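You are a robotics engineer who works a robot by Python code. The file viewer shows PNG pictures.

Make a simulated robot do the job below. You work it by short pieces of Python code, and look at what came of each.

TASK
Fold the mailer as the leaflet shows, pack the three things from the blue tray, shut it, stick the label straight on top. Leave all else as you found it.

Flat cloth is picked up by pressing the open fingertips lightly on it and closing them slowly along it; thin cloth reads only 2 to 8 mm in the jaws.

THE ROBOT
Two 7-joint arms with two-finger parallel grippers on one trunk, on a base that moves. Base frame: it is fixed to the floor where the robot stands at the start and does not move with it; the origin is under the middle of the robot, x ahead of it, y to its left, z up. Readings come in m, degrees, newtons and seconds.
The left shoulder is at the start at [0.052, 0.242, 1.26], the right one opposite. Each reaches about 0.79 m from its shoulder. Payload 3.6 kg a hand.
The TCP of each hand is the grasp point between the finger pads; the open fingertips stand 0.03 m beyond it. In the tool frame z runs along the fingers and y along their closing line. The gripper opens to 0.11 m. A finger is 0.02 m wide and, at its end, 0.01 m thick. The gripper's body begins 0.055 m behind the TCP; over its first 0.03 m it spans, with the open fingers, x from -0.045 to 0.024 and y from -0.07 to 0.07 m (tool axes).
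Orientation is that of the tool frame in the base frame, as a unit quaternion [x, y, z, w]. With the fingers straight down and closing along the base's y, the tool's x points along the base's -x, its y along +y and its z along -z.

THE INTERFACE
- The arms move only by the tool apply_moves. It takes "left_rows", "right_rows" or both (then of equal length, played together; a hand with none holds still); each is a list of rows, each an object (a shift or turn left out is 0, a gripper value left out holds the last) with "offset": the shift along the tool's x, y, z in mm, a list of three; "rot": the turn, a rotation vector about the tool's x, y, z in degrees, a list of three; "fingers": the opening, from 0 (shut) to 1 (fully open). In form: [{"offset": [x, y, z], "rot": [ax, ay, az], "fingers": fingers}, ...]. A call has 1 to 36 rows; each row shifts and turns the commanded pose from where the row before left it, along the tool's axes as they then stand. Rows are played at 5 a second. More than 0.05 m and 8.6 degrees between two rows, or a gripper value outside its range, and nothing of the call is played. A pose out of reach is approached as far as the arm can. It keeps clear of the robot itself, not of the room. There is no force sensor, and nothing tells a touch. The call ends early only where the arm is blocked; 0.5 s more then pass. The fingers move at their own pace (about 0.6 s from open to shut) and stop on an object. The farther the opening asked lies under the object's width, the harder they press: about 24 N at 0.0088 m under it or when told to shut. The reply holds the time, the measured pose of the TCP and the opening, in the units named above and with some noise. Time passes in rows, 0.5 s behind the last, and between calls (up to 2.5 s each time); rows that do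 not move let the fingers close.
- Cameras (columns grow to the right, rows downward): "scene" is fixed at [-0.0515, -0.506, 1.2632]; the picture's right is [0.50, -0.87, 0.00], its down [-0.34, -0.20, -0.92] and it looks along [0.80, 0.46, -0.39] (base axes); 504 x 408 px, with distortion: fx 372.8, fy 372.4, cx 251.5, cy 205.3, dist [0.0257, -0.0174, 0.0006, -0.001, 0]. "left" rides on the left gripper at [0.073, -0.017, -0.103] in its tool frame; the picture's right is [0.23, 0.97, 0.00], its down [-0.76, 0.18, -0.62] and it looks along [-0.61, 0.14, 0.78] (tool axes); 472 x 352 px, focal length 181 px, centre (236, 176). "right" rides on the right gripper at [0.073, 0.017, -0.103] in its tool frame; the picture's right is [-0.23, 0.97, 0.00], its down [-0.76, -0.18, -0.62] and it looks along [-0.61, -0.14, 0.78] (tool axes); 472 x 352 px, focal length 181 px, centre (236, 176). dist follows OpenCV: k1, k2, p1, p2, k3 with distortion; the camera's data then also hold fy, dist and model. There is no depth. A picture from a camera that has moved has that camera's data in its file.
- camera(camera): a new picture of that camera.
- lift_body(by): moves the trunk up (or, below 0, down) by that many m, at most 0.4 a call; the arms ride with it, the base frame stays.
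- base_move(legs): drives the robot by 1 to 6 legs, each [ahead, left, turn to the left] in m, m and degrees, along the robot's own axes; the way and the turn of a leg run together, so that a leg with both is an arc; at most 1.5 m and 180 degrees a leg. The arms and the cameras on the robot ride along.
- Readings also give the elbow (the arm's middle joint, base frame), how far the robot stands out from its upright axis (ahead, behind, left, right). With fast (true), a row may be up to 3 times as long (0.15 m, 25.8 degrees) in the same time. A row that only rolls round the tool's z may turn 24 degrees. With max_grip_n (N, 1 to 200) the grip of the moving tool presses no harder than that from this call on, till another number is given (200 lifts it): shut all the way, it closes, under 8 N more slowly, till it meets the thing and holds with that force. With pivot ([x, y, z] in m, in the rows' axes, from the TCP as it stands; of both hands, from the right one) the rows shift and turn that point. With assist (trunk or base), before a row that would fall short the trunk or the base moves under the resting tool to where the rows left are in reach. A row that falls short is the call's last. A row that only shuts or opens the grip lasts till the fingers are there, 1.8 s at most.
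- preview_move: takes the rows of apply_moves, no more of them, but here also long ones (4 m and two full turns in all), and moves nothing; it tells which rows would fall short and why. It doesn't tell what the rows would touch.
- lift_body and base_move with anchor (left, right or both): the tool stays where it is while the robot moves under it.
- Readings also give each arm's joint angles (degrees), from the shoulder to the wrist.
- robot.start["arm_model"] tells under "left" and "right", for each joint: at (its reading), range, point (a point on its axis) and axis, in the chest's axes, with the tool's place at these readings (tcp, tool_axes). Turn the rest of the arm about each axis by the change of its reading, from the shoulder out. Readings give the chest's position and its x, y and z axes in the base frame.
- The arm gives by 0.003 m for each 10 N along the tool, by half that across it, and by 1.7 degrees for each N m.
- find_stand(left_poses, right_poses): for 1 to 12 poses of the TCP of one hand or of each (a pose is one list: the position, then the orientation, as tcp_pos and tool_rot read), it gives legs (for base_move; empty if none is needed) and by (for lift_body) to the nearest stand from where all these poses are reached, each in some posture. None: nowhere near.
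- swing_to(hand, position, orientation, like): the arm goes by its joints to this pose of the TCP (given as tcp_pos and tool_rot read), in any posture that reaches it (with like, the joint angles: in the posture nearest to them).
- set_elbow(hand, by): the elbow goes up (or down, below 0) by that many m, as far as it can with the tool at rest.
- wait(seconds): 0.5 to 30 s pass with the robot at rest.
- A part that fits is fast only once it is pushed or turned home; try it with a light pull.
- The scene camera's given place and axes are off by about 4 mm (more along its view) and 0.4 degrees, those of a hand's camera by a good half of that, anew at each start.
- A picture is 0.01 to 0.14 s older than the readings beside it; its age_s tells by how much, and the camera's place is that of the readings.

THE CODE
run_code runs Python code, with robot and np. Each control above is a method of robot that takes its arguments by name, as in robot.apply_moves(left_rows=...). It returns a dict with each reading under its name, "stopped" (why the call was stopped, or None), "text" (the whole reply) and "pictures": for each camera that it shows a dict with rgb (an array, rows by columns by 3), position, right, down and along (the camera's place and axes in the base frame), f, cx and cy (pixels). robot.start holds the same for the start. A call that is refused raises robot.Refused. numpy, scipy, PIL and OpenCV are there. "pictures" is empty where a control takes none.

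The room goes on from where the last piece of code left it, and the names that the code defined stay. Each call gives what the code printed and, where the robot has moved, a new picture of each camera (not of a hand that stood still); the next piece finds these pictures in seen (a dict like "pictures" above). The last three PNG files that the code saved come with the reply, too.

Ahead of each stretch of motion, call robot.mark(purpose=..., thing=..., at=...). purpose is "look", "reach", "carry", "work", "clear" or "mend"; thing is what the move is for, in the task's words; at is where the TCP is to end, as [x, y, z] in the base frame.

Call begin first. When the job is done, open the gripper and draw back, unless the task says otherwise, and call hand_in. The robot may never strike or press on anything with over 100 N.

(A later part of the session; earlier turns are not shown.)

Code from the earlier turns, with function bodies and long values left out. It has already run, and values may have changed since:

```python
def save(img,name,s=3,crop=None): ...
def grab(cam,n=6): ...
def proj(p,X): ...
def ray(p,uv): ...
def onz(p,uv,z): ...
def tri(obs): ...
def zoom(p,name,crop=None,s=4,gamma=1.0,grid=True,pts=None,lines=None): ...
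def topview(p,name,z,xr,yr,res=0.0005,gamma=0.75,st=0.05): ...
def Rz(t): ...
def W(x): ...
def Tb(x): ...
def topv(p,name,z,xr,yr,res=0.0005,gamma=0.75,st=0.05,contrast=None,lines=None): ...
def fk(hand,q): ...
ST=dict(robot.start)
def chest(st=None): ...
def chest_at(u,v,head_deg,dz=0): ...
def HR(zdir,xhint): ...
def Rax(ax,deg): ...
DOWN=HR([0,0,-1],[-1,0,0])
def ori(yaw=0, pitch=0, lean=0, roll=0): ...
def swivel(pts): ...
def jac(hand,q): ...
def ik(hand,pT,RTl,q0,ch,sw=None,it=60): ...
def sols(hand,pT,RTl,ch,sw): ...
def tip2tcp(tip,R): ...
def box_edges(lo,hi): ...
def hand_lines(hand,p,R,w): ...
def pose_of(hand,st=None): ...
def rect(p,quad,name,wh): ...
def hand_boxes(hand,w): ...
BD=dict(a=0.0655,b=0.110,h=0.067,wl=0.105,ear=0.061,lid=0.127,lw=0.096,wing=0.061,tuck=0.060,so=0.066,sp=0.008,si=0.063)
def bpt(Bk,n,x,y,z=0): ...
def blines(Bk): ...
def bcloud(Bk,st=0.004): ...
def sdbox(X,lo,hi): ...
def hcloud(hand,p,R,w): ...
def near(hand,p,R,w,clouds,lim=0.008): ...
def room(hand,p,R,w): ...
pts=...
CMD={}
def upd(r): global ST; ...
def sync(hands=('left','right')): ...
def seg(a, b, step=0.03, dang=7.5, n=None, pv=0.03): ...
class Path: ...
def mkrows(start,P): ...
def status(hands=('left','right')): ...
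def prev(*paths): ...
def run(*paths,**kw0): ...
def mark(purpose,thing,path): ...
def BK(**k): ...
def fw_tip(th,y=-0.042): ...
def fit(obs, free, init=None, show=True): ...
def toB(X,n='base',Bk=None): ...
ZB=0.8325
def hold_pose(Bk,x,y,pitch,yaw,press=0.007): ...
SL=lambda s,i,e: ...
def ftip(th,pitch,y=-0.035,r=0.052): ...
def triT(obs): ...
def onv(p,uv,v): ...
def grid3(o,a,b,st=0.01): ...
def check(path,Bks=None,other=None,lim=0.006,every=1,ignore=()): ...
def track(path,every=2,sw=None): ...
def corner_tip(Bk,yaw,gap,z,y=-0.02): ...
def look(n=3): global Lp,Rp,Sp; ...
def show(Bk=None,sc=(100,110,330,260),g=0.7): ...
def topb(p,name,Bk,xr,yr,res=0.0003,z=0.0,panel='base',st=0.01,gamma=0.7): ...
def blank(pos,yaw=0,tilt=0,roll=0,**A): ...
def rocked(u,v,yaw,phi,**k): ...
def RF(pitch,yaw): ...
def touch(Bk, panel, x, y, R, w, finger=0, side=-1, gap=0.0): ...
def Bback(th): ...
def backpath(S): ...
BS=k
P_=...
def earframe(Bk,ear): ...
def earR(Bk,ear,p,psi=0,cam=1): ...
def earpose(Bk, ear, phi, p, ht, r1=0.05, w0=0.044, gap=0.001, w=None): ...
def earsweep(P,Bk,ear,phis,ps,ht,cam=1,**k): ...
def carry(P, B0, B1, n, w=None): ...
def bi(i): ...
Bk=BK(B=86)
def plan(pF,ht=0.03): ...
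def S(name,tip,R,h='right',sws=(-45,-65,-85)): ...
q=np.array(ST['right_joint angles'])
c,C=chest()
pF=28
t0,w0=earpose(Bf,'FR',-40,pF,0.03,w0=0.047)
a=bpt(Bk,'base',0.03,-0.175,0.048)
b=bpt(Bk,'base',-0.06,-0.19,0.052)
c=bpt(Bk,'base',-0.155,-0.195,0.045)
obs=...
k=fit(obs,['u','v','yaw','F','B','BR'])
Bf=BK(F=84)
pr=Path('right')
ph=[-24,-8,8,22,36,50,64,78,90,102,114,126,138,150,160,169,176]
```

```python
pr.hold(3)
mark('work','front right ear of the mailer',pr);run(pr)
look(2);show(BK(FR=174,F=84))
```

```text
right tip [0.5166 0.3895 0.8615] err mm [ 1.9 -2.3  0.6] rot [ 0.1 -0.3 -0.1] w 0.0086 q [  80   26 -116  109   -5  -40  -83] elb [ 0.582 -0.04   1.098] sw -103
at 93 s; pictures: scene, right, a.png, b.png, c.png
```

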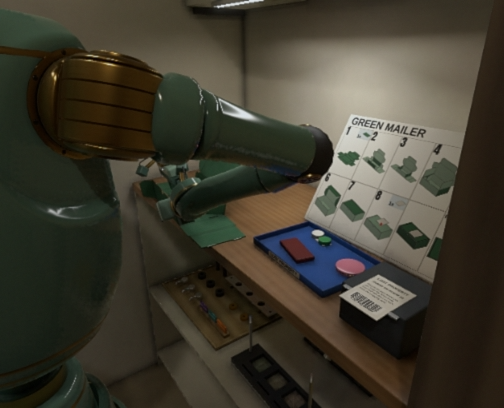

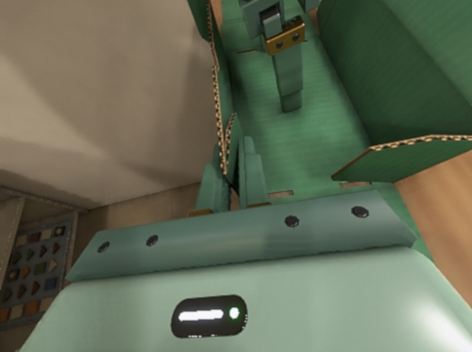

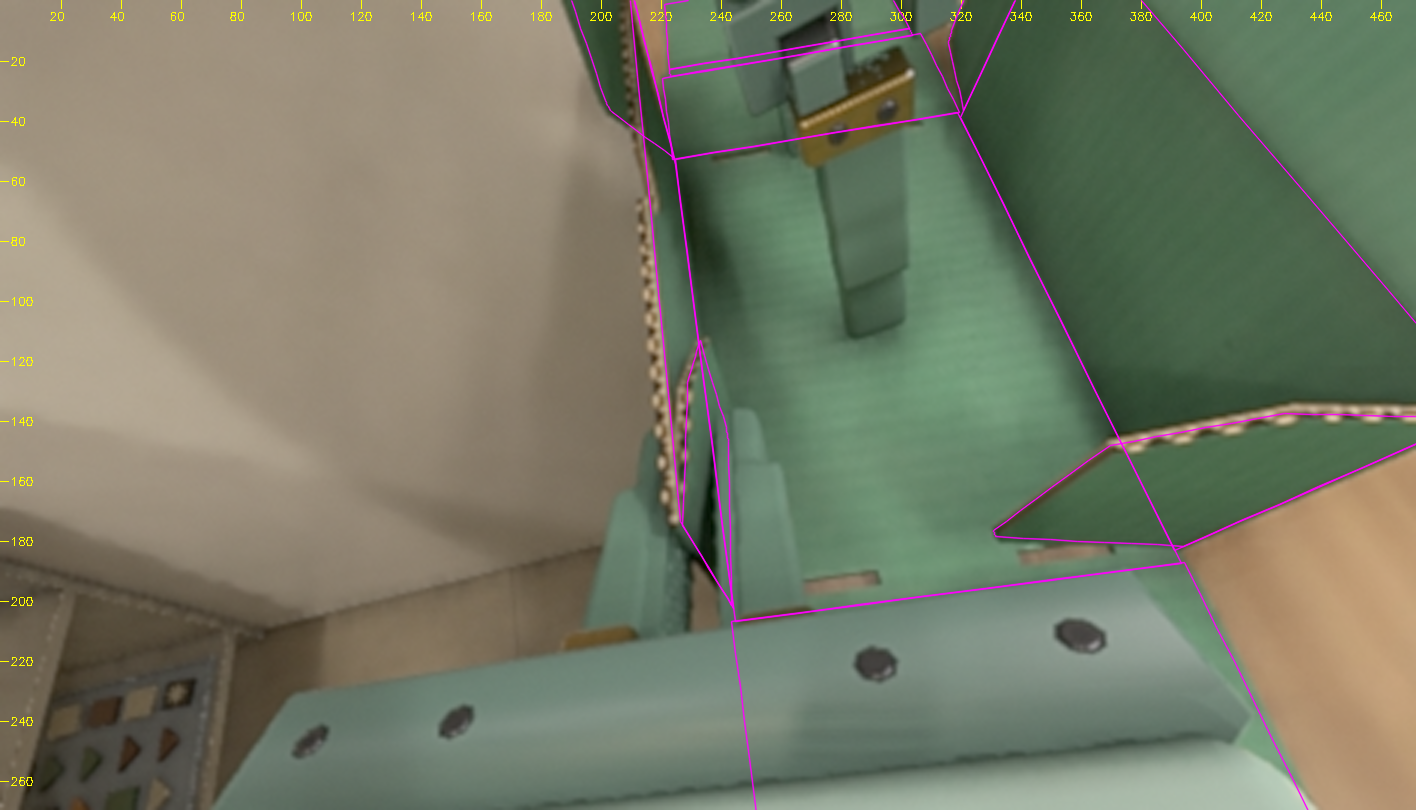

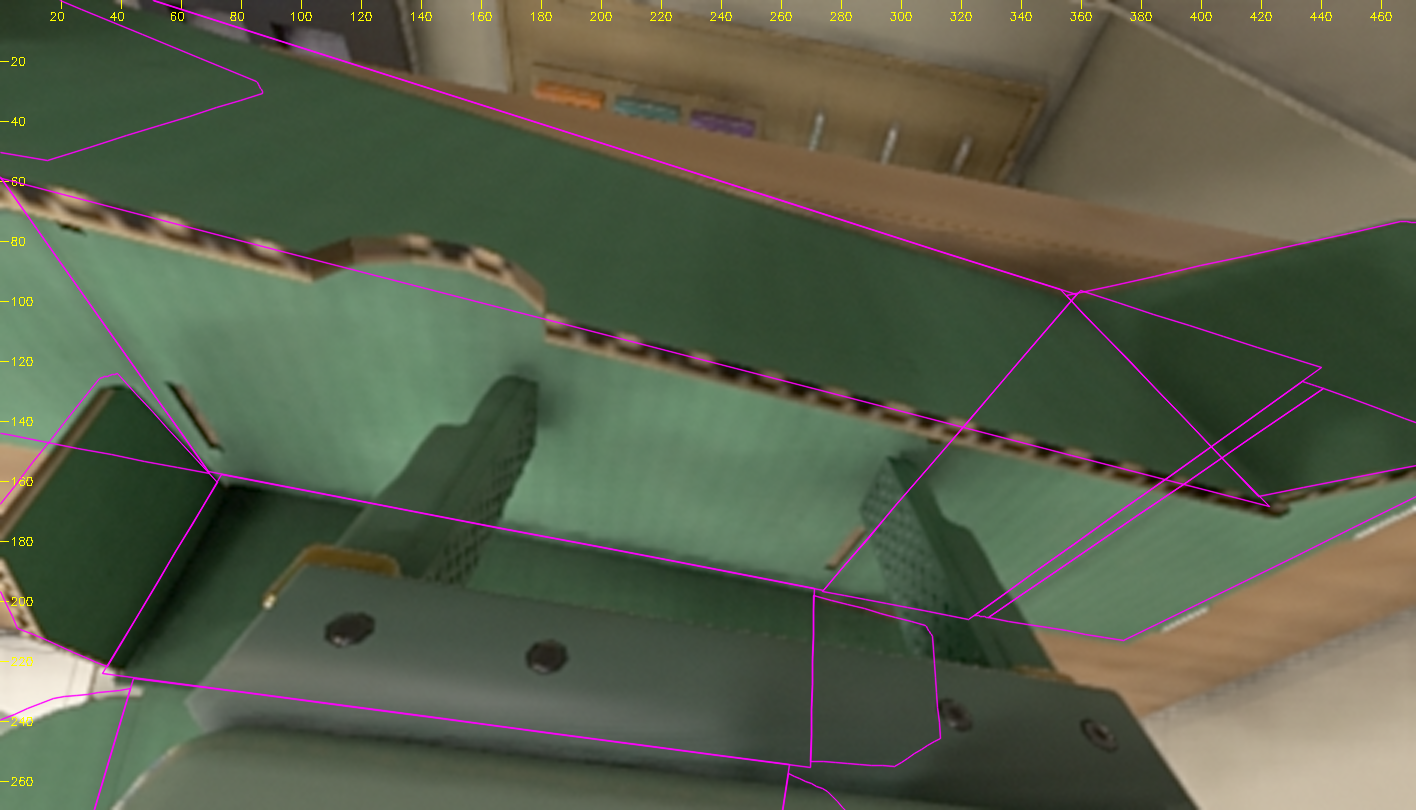

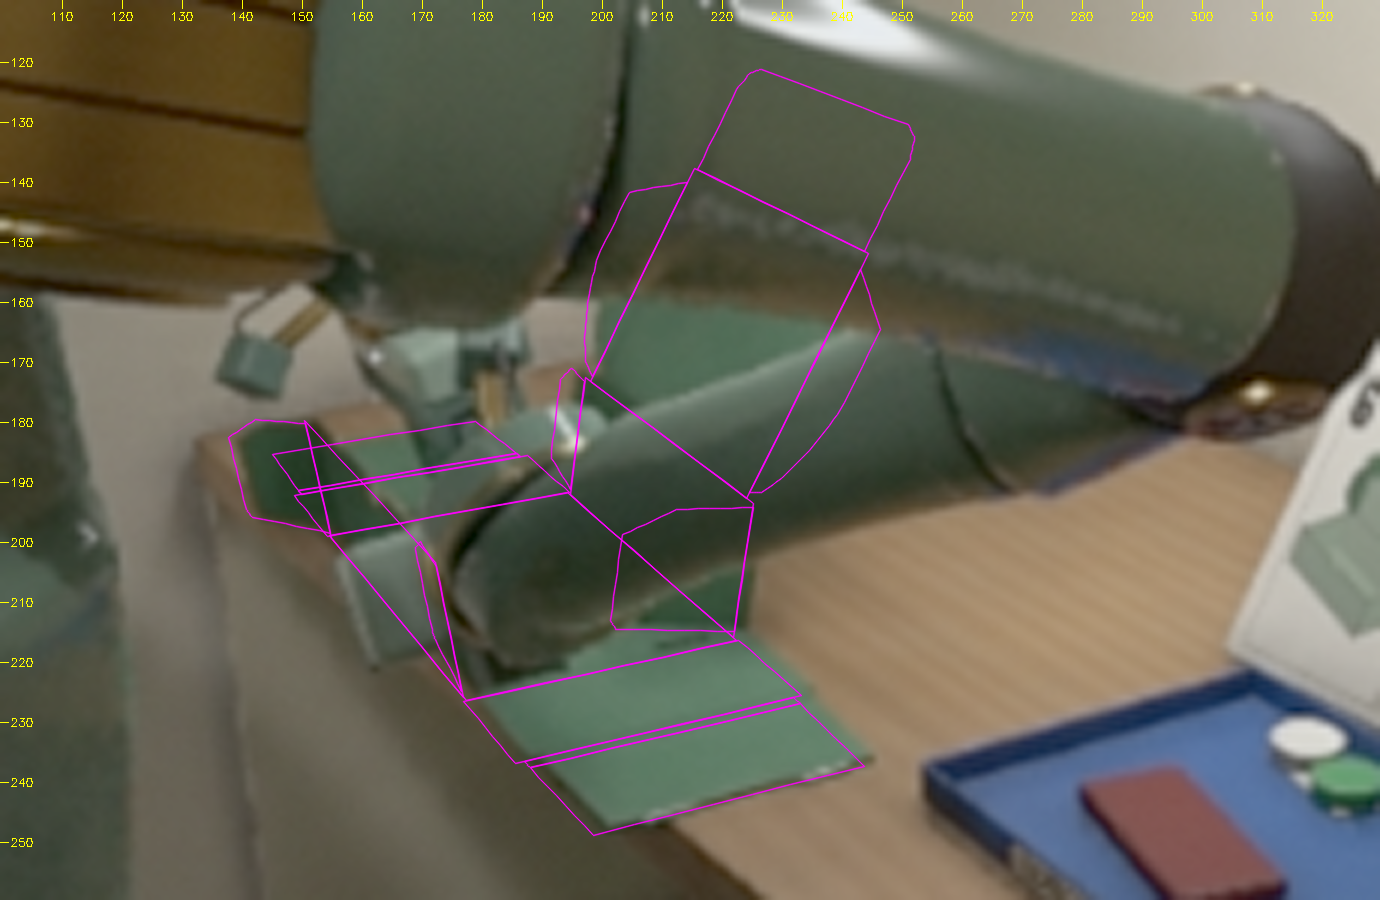

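```python
def sideR(Bk,side,L,pitch,roll):
    sg=1 if side=='R' else -1
    return Bk['base'][0]@Rax([0,1,0],-pitch)@Rax([1,0,0],sg*L)@Rax([0,0,1],roll)@DOWN
def sideang(Th):
    t1=np.interp(Th,[0,20,60,110,150],[0,14,36,64,90]);return t1,(Th-t1)/2,(Th-t1)/2
def sidepose(Bk,side,Th,L,x,pitch,roll,w=None,d0=0.017,gapA=0.001,back=0.0):
    sg=-1 if side=='R' else 1;t1,t2,t3=np.radians(sideang(Th));T=np.radians(Th);l=np.radians(L)
    e=lambda a:np.array([np.cos(a),np.sin(a)]);P2=0.066*e(t1)+0.0065*e(t1+t2);m=np.array([np.sin(T),-np.cos(T)])
    z=np.array([-np.sin(l),-np.cos(l)]);b=np.array([-np.cos(l),np.sin(l)]);rr=0.002
    if Th<90-L: pad=P2+0.0685*e(T)+0.0015*m+d0*z-0.01*b
    elif Th<180-L: pad=P2+(0.0685-d0+rr)*e(T)+(0.0015+rr)*m+rr*z-(0.01-rr)*b
    else: pad=P2+(0.0685-d0-0.01+3*rr)*e(T)+(0.0015+rr)*m+rr*z-rr*b
    if w is None: w=(0.0015+gapA-pad[0])/np.cos(l)
    c=pad-w/2*b-back*z
    return bpt(Bk,'base',x,sg*(0.109+c[0]),c[1]),sideR(Bk,side,L,pitch,roll),w
def sideBK(side,Th,**k):
    a=sideang(Th);return BK(**{'S'+side:a[0],'P'+side:a[1],'I'+side:a[2]},**k)
Bk=BK();xs=-0.047
pr=Path('right')
earsweep(pr,BK(F=85),'FR',[150,125,100,78],pF,0.03,w0=0.047,r1=0.047,gap=0.002)
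ts,Rs,_=sidepose(Bk,'R',0,43,xs,7,180,w=0)
ts=ts+[0,-0.003,-0.002]
pr.via([bpt(Bk,'base',-0.05,-0.17,0.045),bpt(Bk,'base',-0.055,-0.26,0.06),ts-0.04*Rs[:,2]+[-0.003,-0.004,0]],Rs,0.0,n=12).to(ts,n=2)
print(ts)
check(pr,lambda i:BK(FR=[150,125,100,92][min(i,3)]),Path('left'),lim=0.008);track(pr);prev(pr)
p2=Path('right',pr.cur)
THs=[4,12,22,34,47,60,74,88,102,116,130,143,156,169,182,195,208,221,234,246,257,266,270]
Lf=lambda Th:np.interp(Th,[0,60,150,182,210,240,265],[43,47,47,37,26,13,2])
wf=lambda Th:0.0 if Th<60 else (np.interp(Th,[60,130],[0,0.05]) if Th<135 else None)
for Th in THs:
    t,R,w=sidepose(Bk,'R',Th,Lf(Th),xs,7,180,w=wf(Th));p2.to(t,R,w,n=1);print(Th,t.round(4),round(w,4))
check(p2,lambda i:sideBK('R',THs[i],FR=92),Path('left'),lim=0.008)
```

```text
[0.5141 0.2061 0.8082]
right 18 {('tipm', 'F'): (0.5, 1), ('finm', 'F'): (0.1, 0), ('tipp', 'FR'): (2.8, 2), ('tipm', 'FR'): (0.5, 1), ('finm', 'FR'): (0.1, 0), 'table': (24, 0), 'wall': (364, 0), ('tipm', 'IR'): (6.8, 17)}
right ik err 0.000 min [  74.   28. -119.  110.   -9.  -49.  -84.] max [  83.   61. -116.  139.   18.  -35.  -26.] end [  74.   53. -116.  127.   16.  -42.  -26.] elbow vmax -0.050 zmin 1.099
right 18 every row is in reach
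4 [0.5141 0.2094 0.8187] 0.0
12 [0.5143 0.2114 0.8354] 0.0
22 [0.5149 0.2166 0.8554] 0.0
34 [0.516  0.2261 0.8764] 0.0
47 [0.5175 0.2396 0.8964] 0.0
60 [0.5191 0.2541 0.912 ] 0.0
74 [0.5207 0.269  0.9219] 0.01
88 [0.5226 0.286  0.9277] 0.02
102 [0.5247 0.3042 0.9292] 0.03
116 [0.5268 0.3232 0.9264] 0.04
130 [0.5289 0.3424 0.9194] 0.05
143 [0.5309 0.3604 0.912 ] 0.0526
156 [0.5316 0.3664 0.898 ] 0.0681
169 [0.5318 0.3686 0.8889] 0.0695
182 [0.5319 0.3696 0.8801] 0.0681
195 [0.5319 0.3693 0.8725] 0.0634
208 [0.5317 0.3678 0.8656] 0.0569
221 [0.5314 0.3651 0.8598] 0.0487
234 [0.531  0.3614 0.8549] 0.0395
246 [0.5306 0.3573 0.8513] 0.0303
257 [0.5301 0.3531 0.849 ] 0.0214
266 [0.5297 0.3494 0.8478] 0.0139
270 [0.5295 0.3478 0.8472] 0.0106
right 23 {('tipm', 'IR'): (-0.1, 13), 'table': (17, 17), 'wall': (334, 21), ('tipp', 'SR'): (-0.9, 11), ('tipp', 'PR'): (0.1, 11), ('tipp', 'IR'): (6.2, 11), ('tipp', 'FR'): (6.9, 18), ('finp', 'SR'): (3.4, 21), ('finm', 'IR'): (-0.2, 22), ('finp', 'PR'): (4.2, 21), ('finm', 'PR'): (-0.2, 22), ('finp', 'FR'): (7.8, 21), ('tipm', 'FR'): (2.3, 22), ('finm', 'FR'): (1.3, 22), ('body', 'obody'): (18.5, 21), ('tipm', 'SR'): (7.2, 22), ('finm', 'SR'): (6.3, 22)}
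at 93 s; pictures: scene
```

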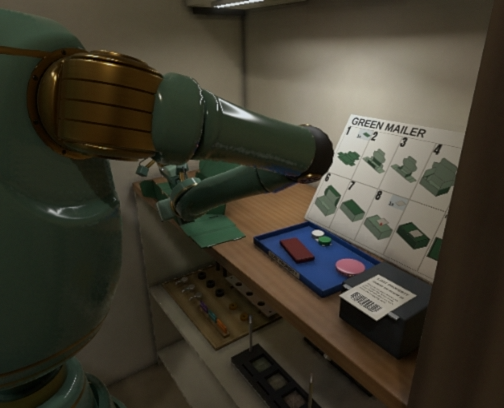

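```python
xs=-0.049
pr=Path('right')
earsweep(pr,BK(F=85),'FR',[150,125,100,78],pF,0.03,w0=0.047,r1=0.047,gap=0.002)
ts,Rs,_=sidepose(Bk,'R',0,43,xs,7,180,w=0)
ts=ts+[0,-0.003,-0.002]
pr.via([bpt(Bk,'base',-0.05,-0.17,0.045),bpt(Bk,'base',-0.055,-0.26,0.06),ts-0.04*Rs[:,2]+[-0.003,-0.004,0]],Rs,0.0,n=12).to(ts,n=2)
mark('reach','right side wall of the mailer',pr);run(pr)
look(2);BS['FR']=92;show(BK())
```

```text
right tip [0.513  0.2065 0.8084] err mm [0.9 0.2 0.2] rot [ 0.2 -0.5  0.1] w 0.0 q [  64   56 -105  128   21  -43  -35] elb [ 0.535 -0.199  1.081] sw -96
at 97 s; pictures: scene, right, a.png, b.png, c.png
```

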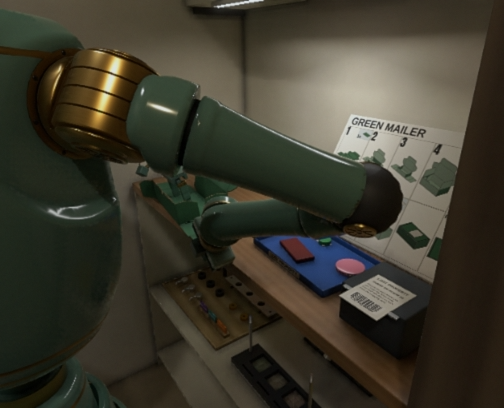

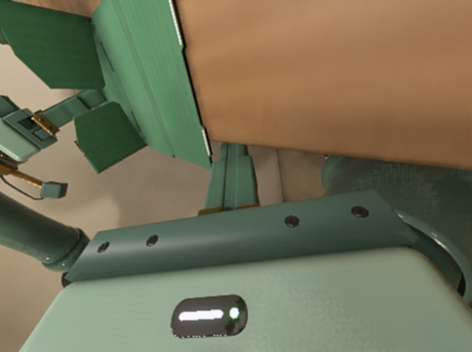

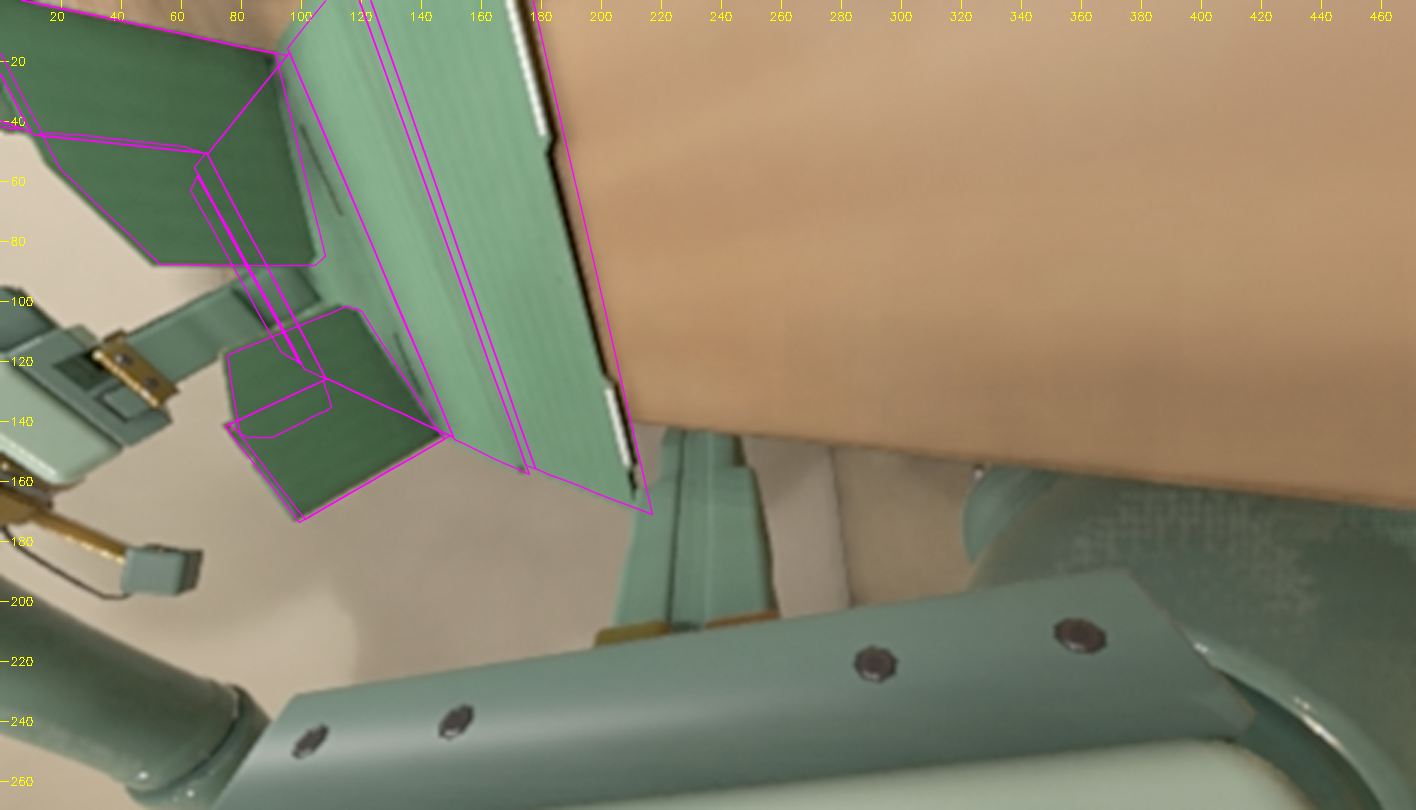

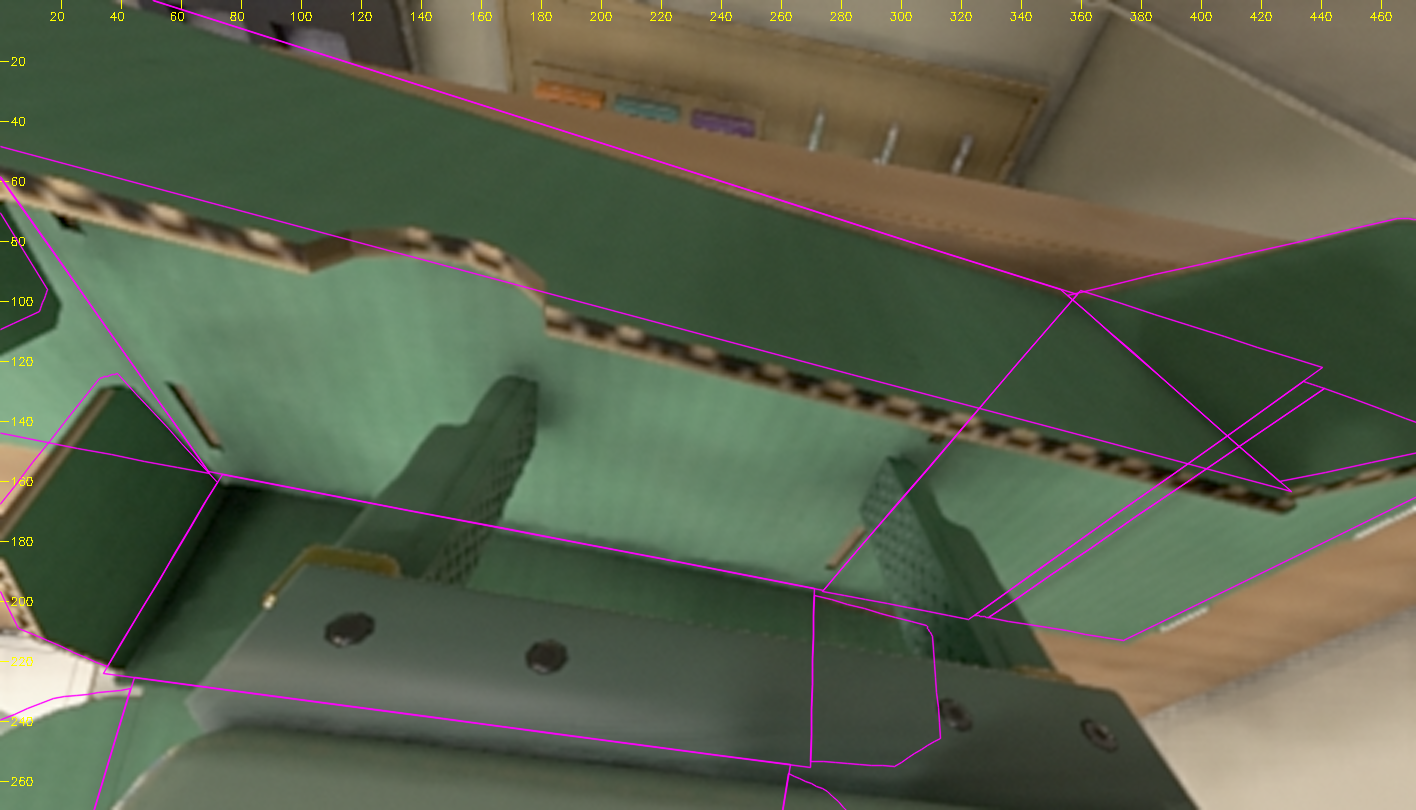

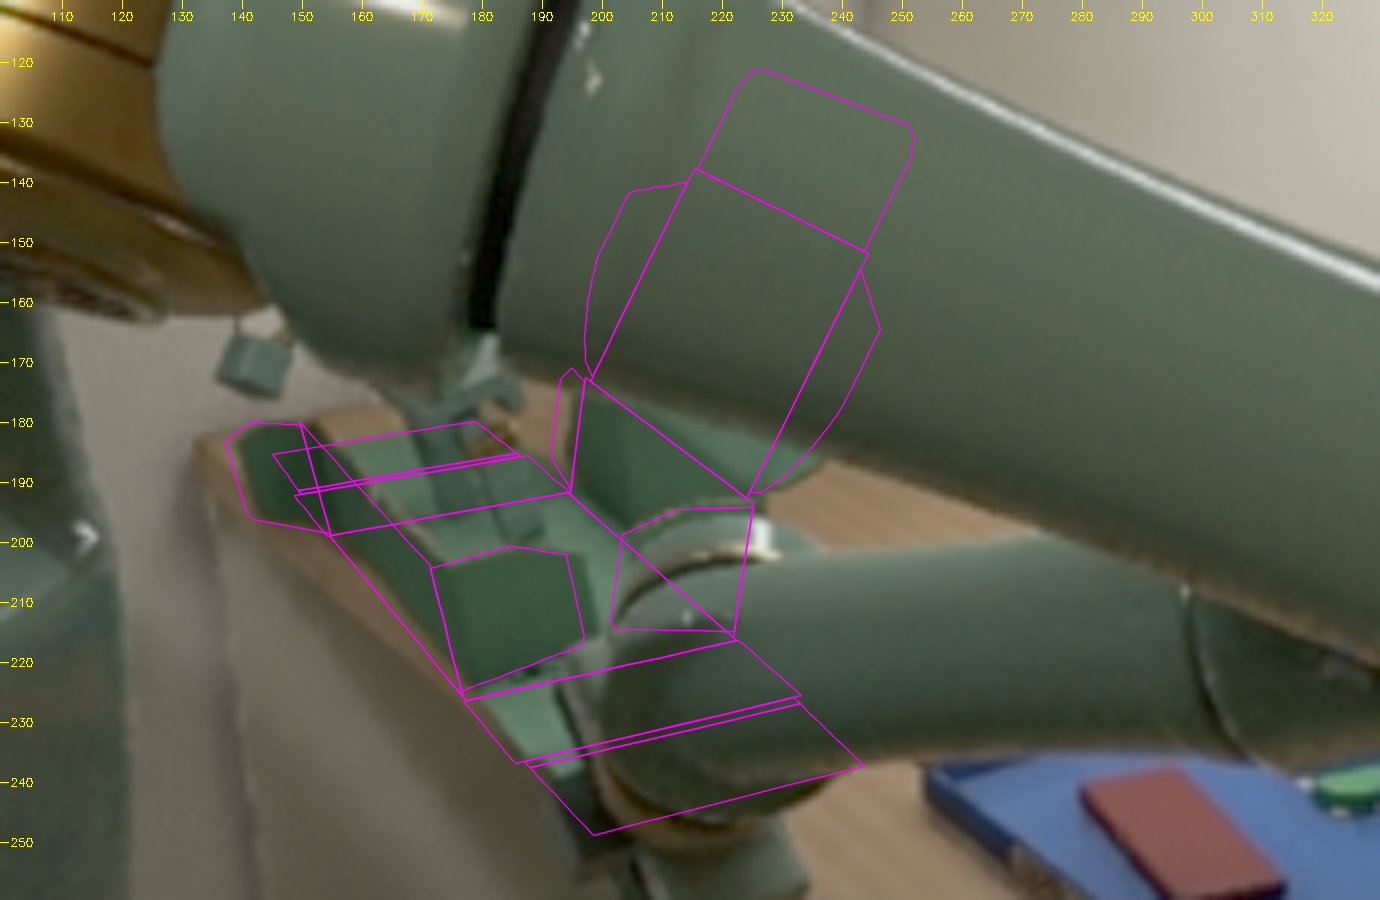

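```python
zoom(Rp,'a.png',(80,0,260,190),6,0.7)
Bk=BK()
for uv in [(179.5,45),(202,129.5),(208.5,155),(181,50),(191,88),(200,124),(210,164),(175,157.5),(149,144.5),(101,42),(113.5,71),(132,112),(139,130),(212,141),(470,170)]:
    X=Tb(onz(Rp,uv,ZB+0.0003));print(uv,np.round(X,4),np.round(toB(X,'base',Bk),4))
```

```text
(179.5, 45) [0.5868 0.2063 0.8328] [ 0.0256 -0.2405  0.0018]
(202, 129.5) [0.5372 0.2102 0.8328] [-0.0241 -0.2421  0.0018]
(208.5, 155) [0.517  0.2122 0.8328] [-0.0445 -0.2424  0.0018]
(181, 50) [0.5843 0.2063 0.8328] [ 0.0231 -0.2408  0.0018]
(191, 88) [0.5643 0.208  0.8328] [ 0.003  -0.2413  0.0018]
(200, 124) [0.5412 0.2105 0.8328] [-0.0202 -0.2413  0.0018]
(210, 164) [0.5088 0.2141 0.8328] [-0.0528 -0.2414  0.0018]
(175, 157.5) [0.505  0.2791 0.8328] [-0.0637 -0.1772  0.0018]
(149, 144.5) [0.5138 0.3461 0.8328] [-0.0624 -0.1096  0.0018]
(101, 42) [0.6243 0.3461 0.8328] [ 0.0475 -0.0974  0.0018]
(113.5, 71) [0.599  0.3498 0.8328] [ 0.0218 -0.0965  0.0018]
(132, 112) [0.5553 0.353  0.8328] [-0.0219 -0.0982  0.0018]
(139, 130) [0.5327 0.3593 0.8328] [-0.0451 -0.0944  0.0018]
(212, 141) [0.5291 0.2019 0.8328] [-0.0312 -0.2512  0.0018]
(470, 170) [0.5294 0.0877 0.8328] [-0.0183 -0.3647  0.0018]
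at 97 s; pictures: a.png
```

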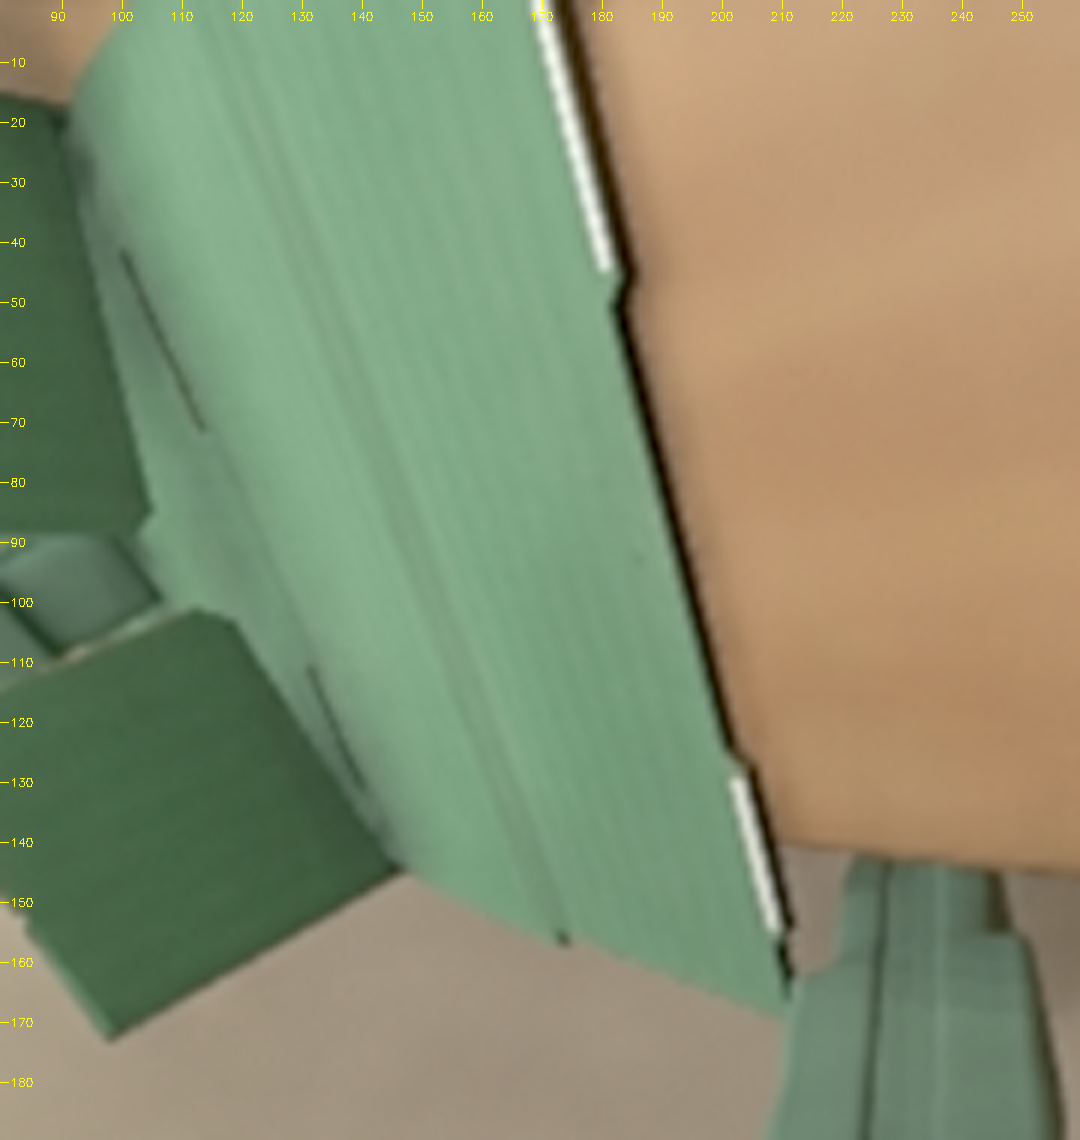

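```python
BS['pos'][1]=0.449;BD['si']=0.0625;BS['F']=83.5
def sidepose(Bk,side,Th,L,x,pitch,roll,w=None,d0=0.017,gapA=0.001,back=0.0,Le=0.064):
    sg=-1 if side=='R' else 1;t1,t2,t3=np.radians(sideang(Th));T=np.radians(Th);l=np.radians(L)
    e=lambda a:np.array([np.cos(a),np.sin(a)]);P2=0.066*e(t1)+0.0065*e(t1+t2);m=np.array([np.sin(T),-np.cos(T)])
    z=np.array([-np.sin(l),-np.cos(l)]);b=np.array([-np.cos(l),np.sin(l)]);rr=0.002
    if Th<90-L: pad=P2+Le*e(T)+0.0015*m+d0*z-0.01*b
    elif Th<180-L: pad=P2+(Le-d0+rr)*e(T)+(0.0015+rr)*m+rr*z-(0.01-rr)*b
    else: pad=P2+(Le-d0-0.01+3*rr)*e(T)+(0.0015+rr)*m+rr*z-rr*b
    if w is None: w=(0.0015+gapA-pad[0])/np.cos(l)
    c=pad-w/2*b-back*z
    return bpt(Bk,'base',x,sg*(0.109+c[0]),c[1]),sideR(Bk,side,L,pitch,roll),w
Bk=BK()
p2=Path('right');THs=[0,5,12,22,34,47,60,74,88,102,116,130,143,156]
wf=lambda Th:0.0 if Th<50 else (np.interp(Th,[47,130],[0,0.06]) if Th<135 else 0.066)
for Th in THs:
    t,R,w=sidepose(Bk,'R',Th,Lf(Th),xs+0.004*min(1,Th/90),7,180,w=wf(Th));p2.to(t,R,w,n=1)
print([round(p[2],3) for p in p2.P],sidepose(Bk,'R',156,Lf(156),xs,7,180)[2])
check(p2,lambda i:sideBK('R',THs[i]),Path('left'),lim=0.008)
mark('work','right side wall of the mailer',p2);run(p2)
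look(2);show(sideBK('R',156))
```

```text
[np.float64(0.0), 0.0, 0.0, 0.0, 0.0, 0.0, np.float64(0.009), np.float64(0.02), np.float64(0.03), np.float64(0.04), np.float64(0.05), np.float64(0.06), np.float64(0.066), 0.066] 0.06222723721404039
right 14 {('tipm', 'IR'): (0.1, 13), ('finm', 'IR'): (7.1, 0), 'table': (37, 13), 'wall': (357, 13), ('tipp', 'SR'): (5.2, 13)}
right tip [0.5336 0.3627 0.8986] err mm [ 0.4 -0.9  1.7] rot [ 0.6 -0.3 -0.1] w 0.0654 q [  80   31 -100  117   46  -55  -31] elb [ 0.589 -0.06   1.109] sw -92
at 100 s; pictures: scene, right, a.png, b.png, c.png
```

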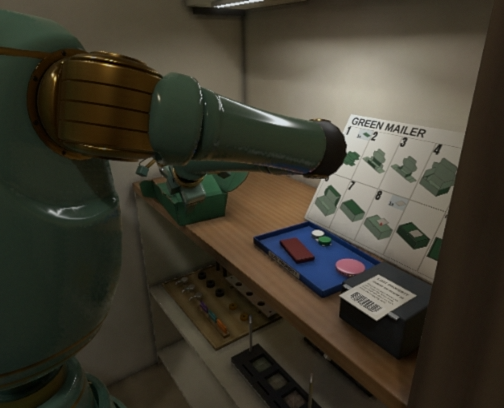

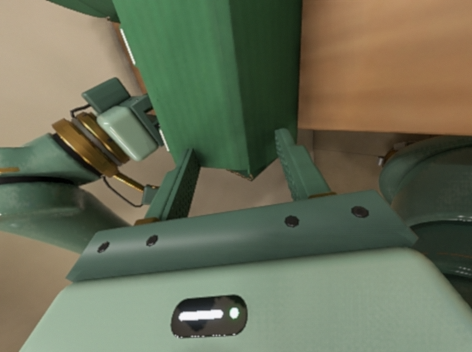

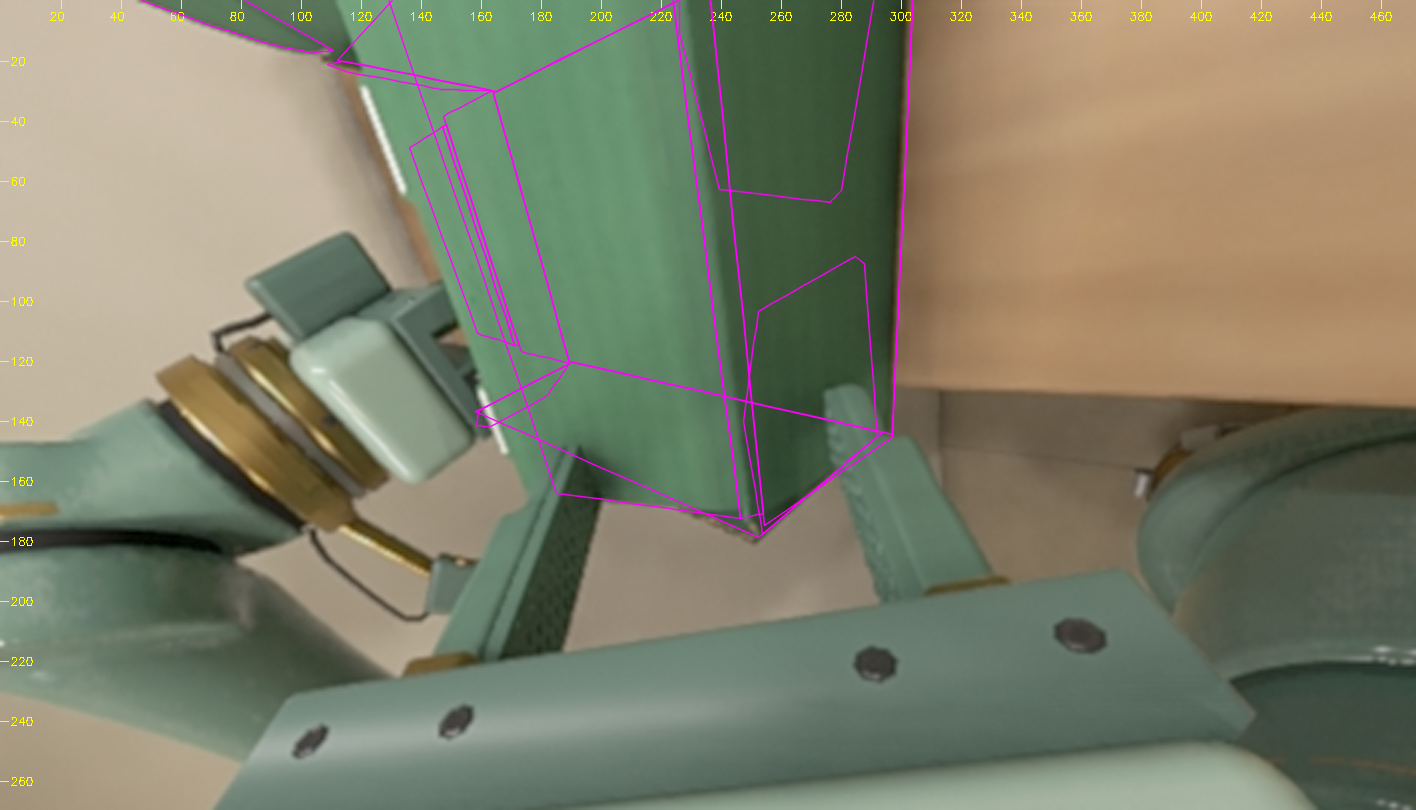

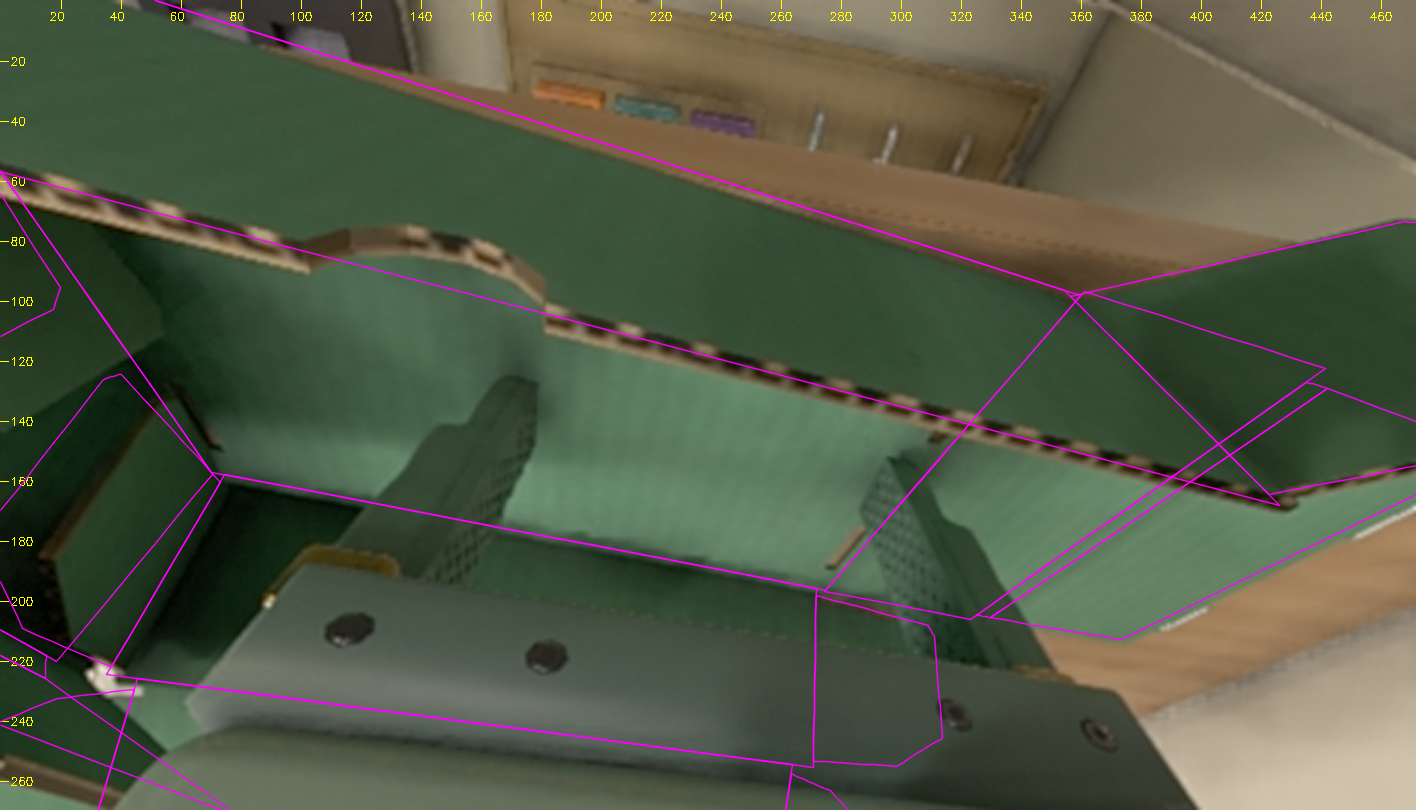

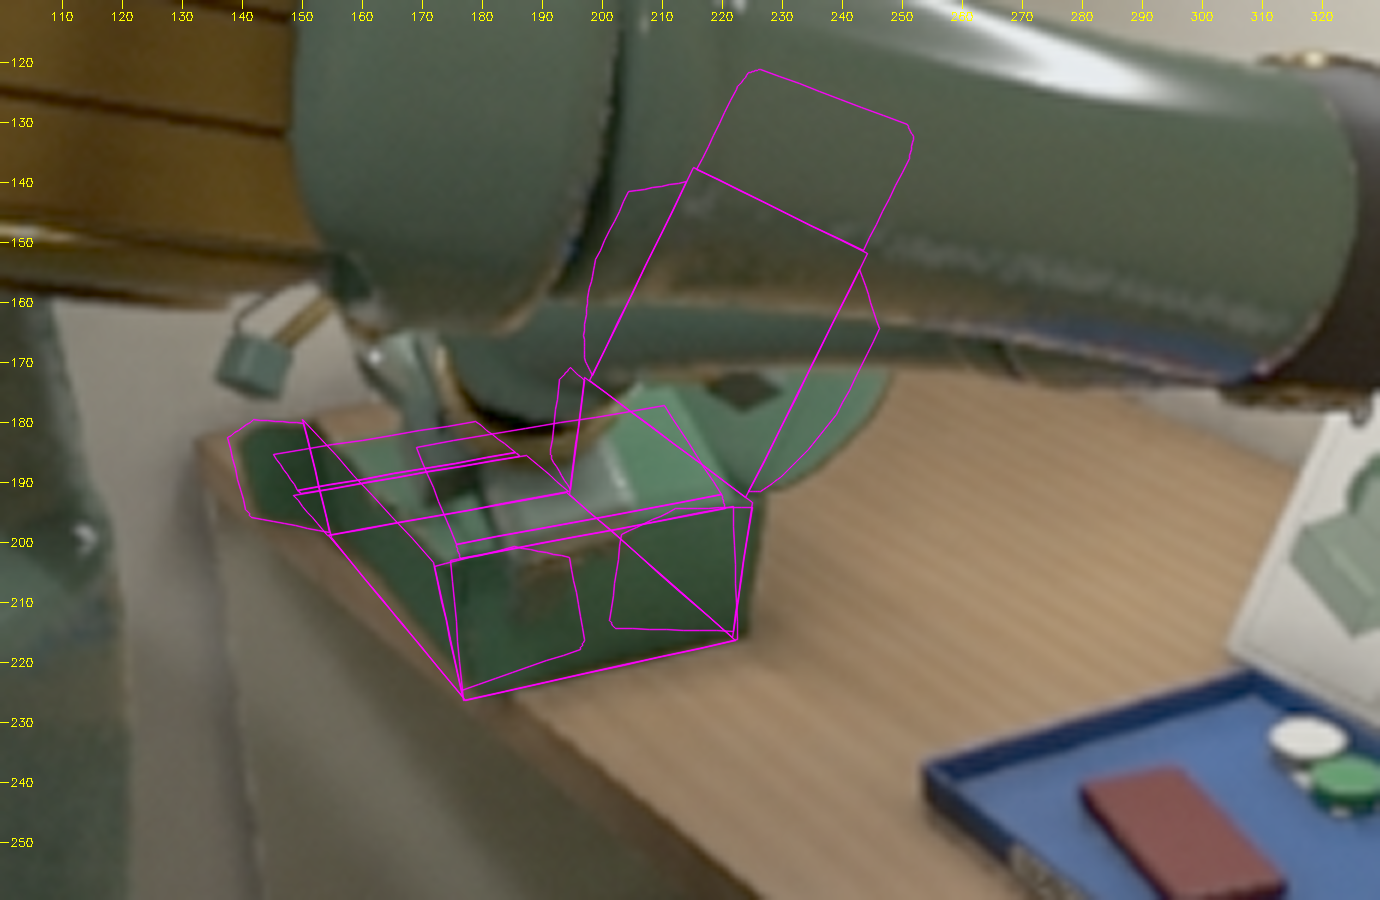

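```python
zoom(Rp,'a.png',(110,0,330,200),6,0.6)
zoom(Lp,'b.png',(0,40,160,270),5,0.45)
obs=[(Rp,(121,28.5),'IR',0.064,0.045,-0.0015),(Rp,(134,64),'IR',0.064,0.024,-0.0015),(Rp,(160,129),'IR',0.064,-0.024,-0.0015),(Rp,(168,150),'IR',0.064,-0.045,-0.0015),(Rp,(245,173),'IR',0.0,-0.0615,-0.0015),
(Lp,(15,185),'BR',0.0595,0.048),(Lp,(55,132),'BR',0.0595,0.007)]
k=fit(obs,['SR','PR','IR','B','BR'],dict(SR=90,PR=33,IR=33))
```

```text
{'SR': np.float64(99.5), 'PR': np.float64(0.0), 'IR': np.float64(49.1), 'B': np.float64(78.5), 'BR': np.float64(107.0)} res [-0.3 -1.   1.3  1.6  0.5  2.3  1.1  3.5 -6.1 -2.7  1.5 -0.5 -2.   0.1]
at 100 s; pictures: a.png, b.png
```

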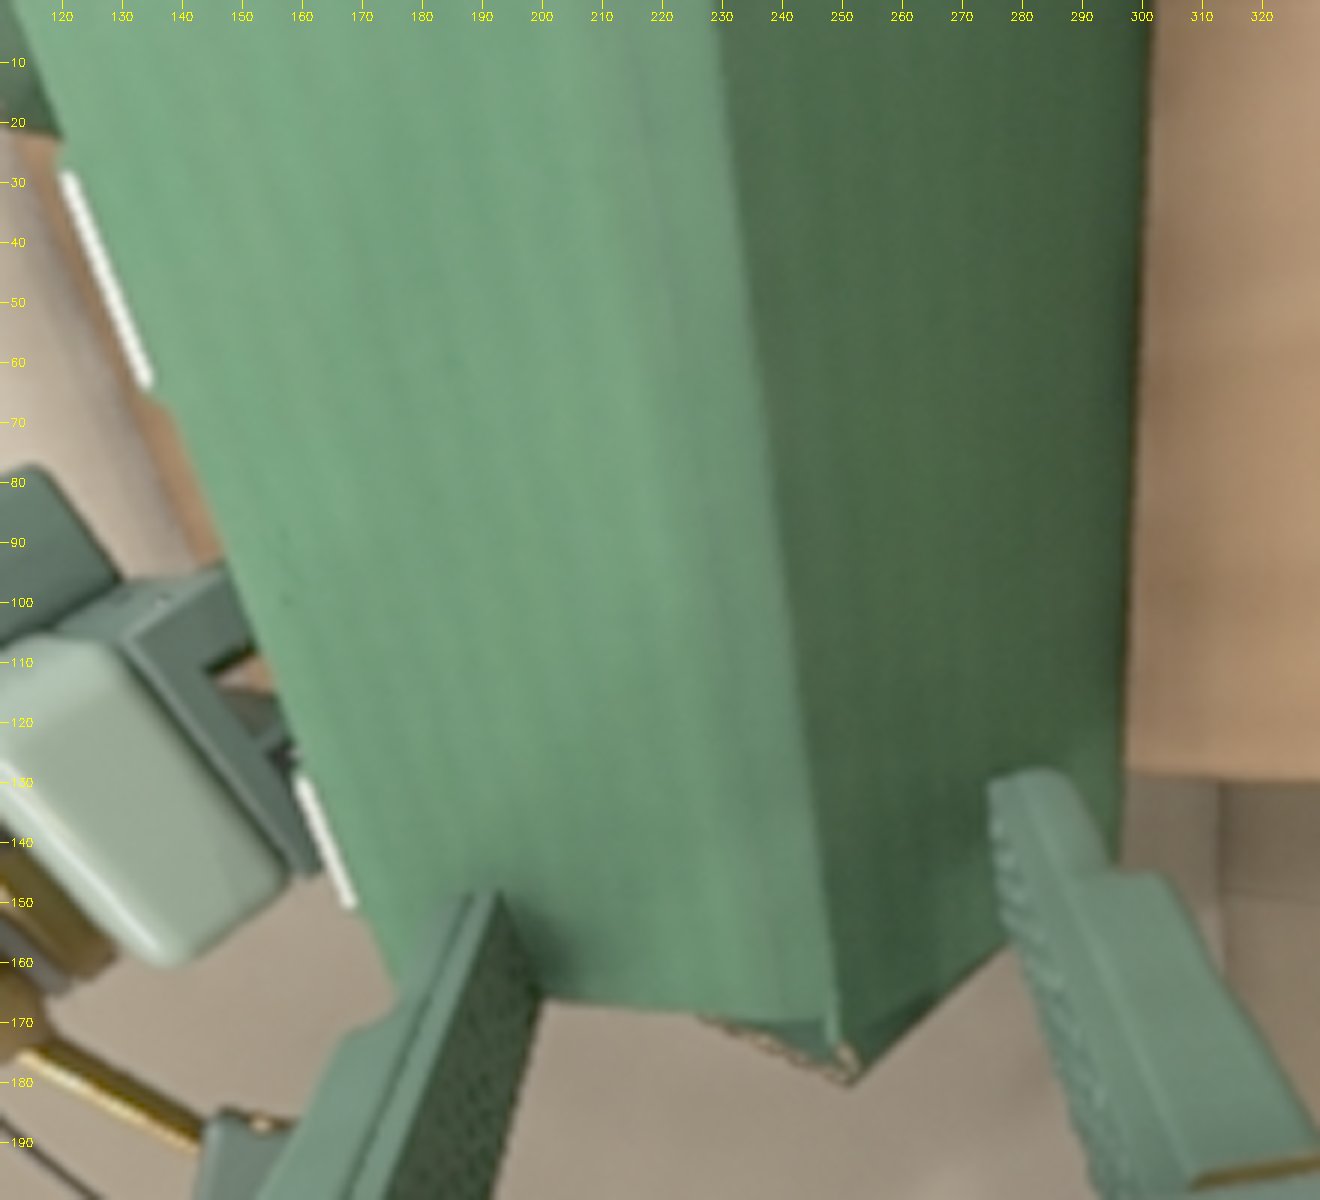

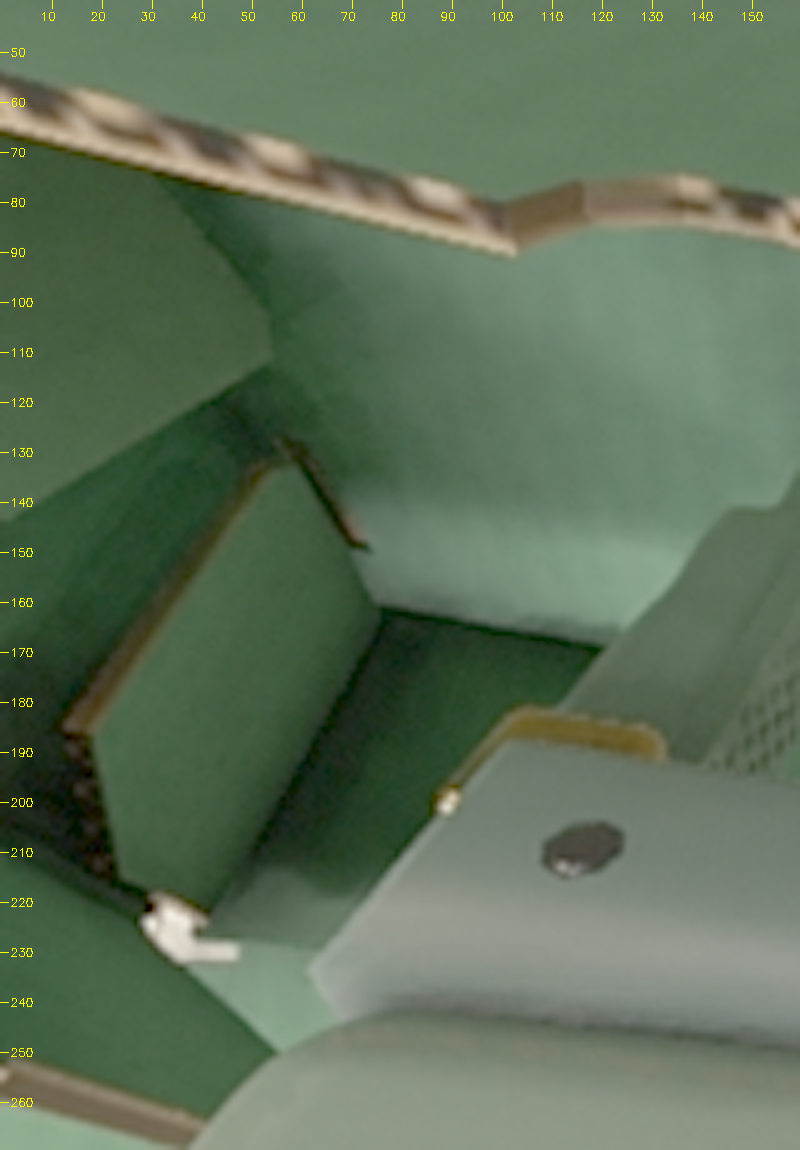

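```python
xs=-0.045
p2=Path('right');THs=[167,180,193,206,219,230];wl=p2.cur[2]
for Th in THs:
    t,R,w=sidepose(Bk,'R',Th,Lf(Th),xs,7,180,d0=0.0215,gapA=0.0015)
    if abs(w-wl)<0.0035: t,R,w=sidepose(Bk,'R',Th,Lf(Th),xs,7,180,d0=0.0215,w=wl)
    p2.to(t,R,w,n=1);wl=w
print([round(p[2],3) for p in p2.P])
mark('work','right side wall of the mailer',p2);run(p2)
look(2);show(sideBK('R',230));zoom(Lp,'c.png',(0,40,160,270),5,0.45)
```

```text
[np.float64(0.058), np.float64(0.058), np.float64(0.054), np.float64(0.049), np.float64(0.043), np.float64(0.037)]
right tip [0.533  0.3603 0.8679] err mm [0.2 0.1 3.9] rot [ 0.4 -0.2 -0. ] w 0.0375 q [  92   14 -107  102   84  -74  -33] elb [0.586 0.036 1.162] sw -103
at 102 s; pictures: scene, right, a.png, b.png, c.png
```

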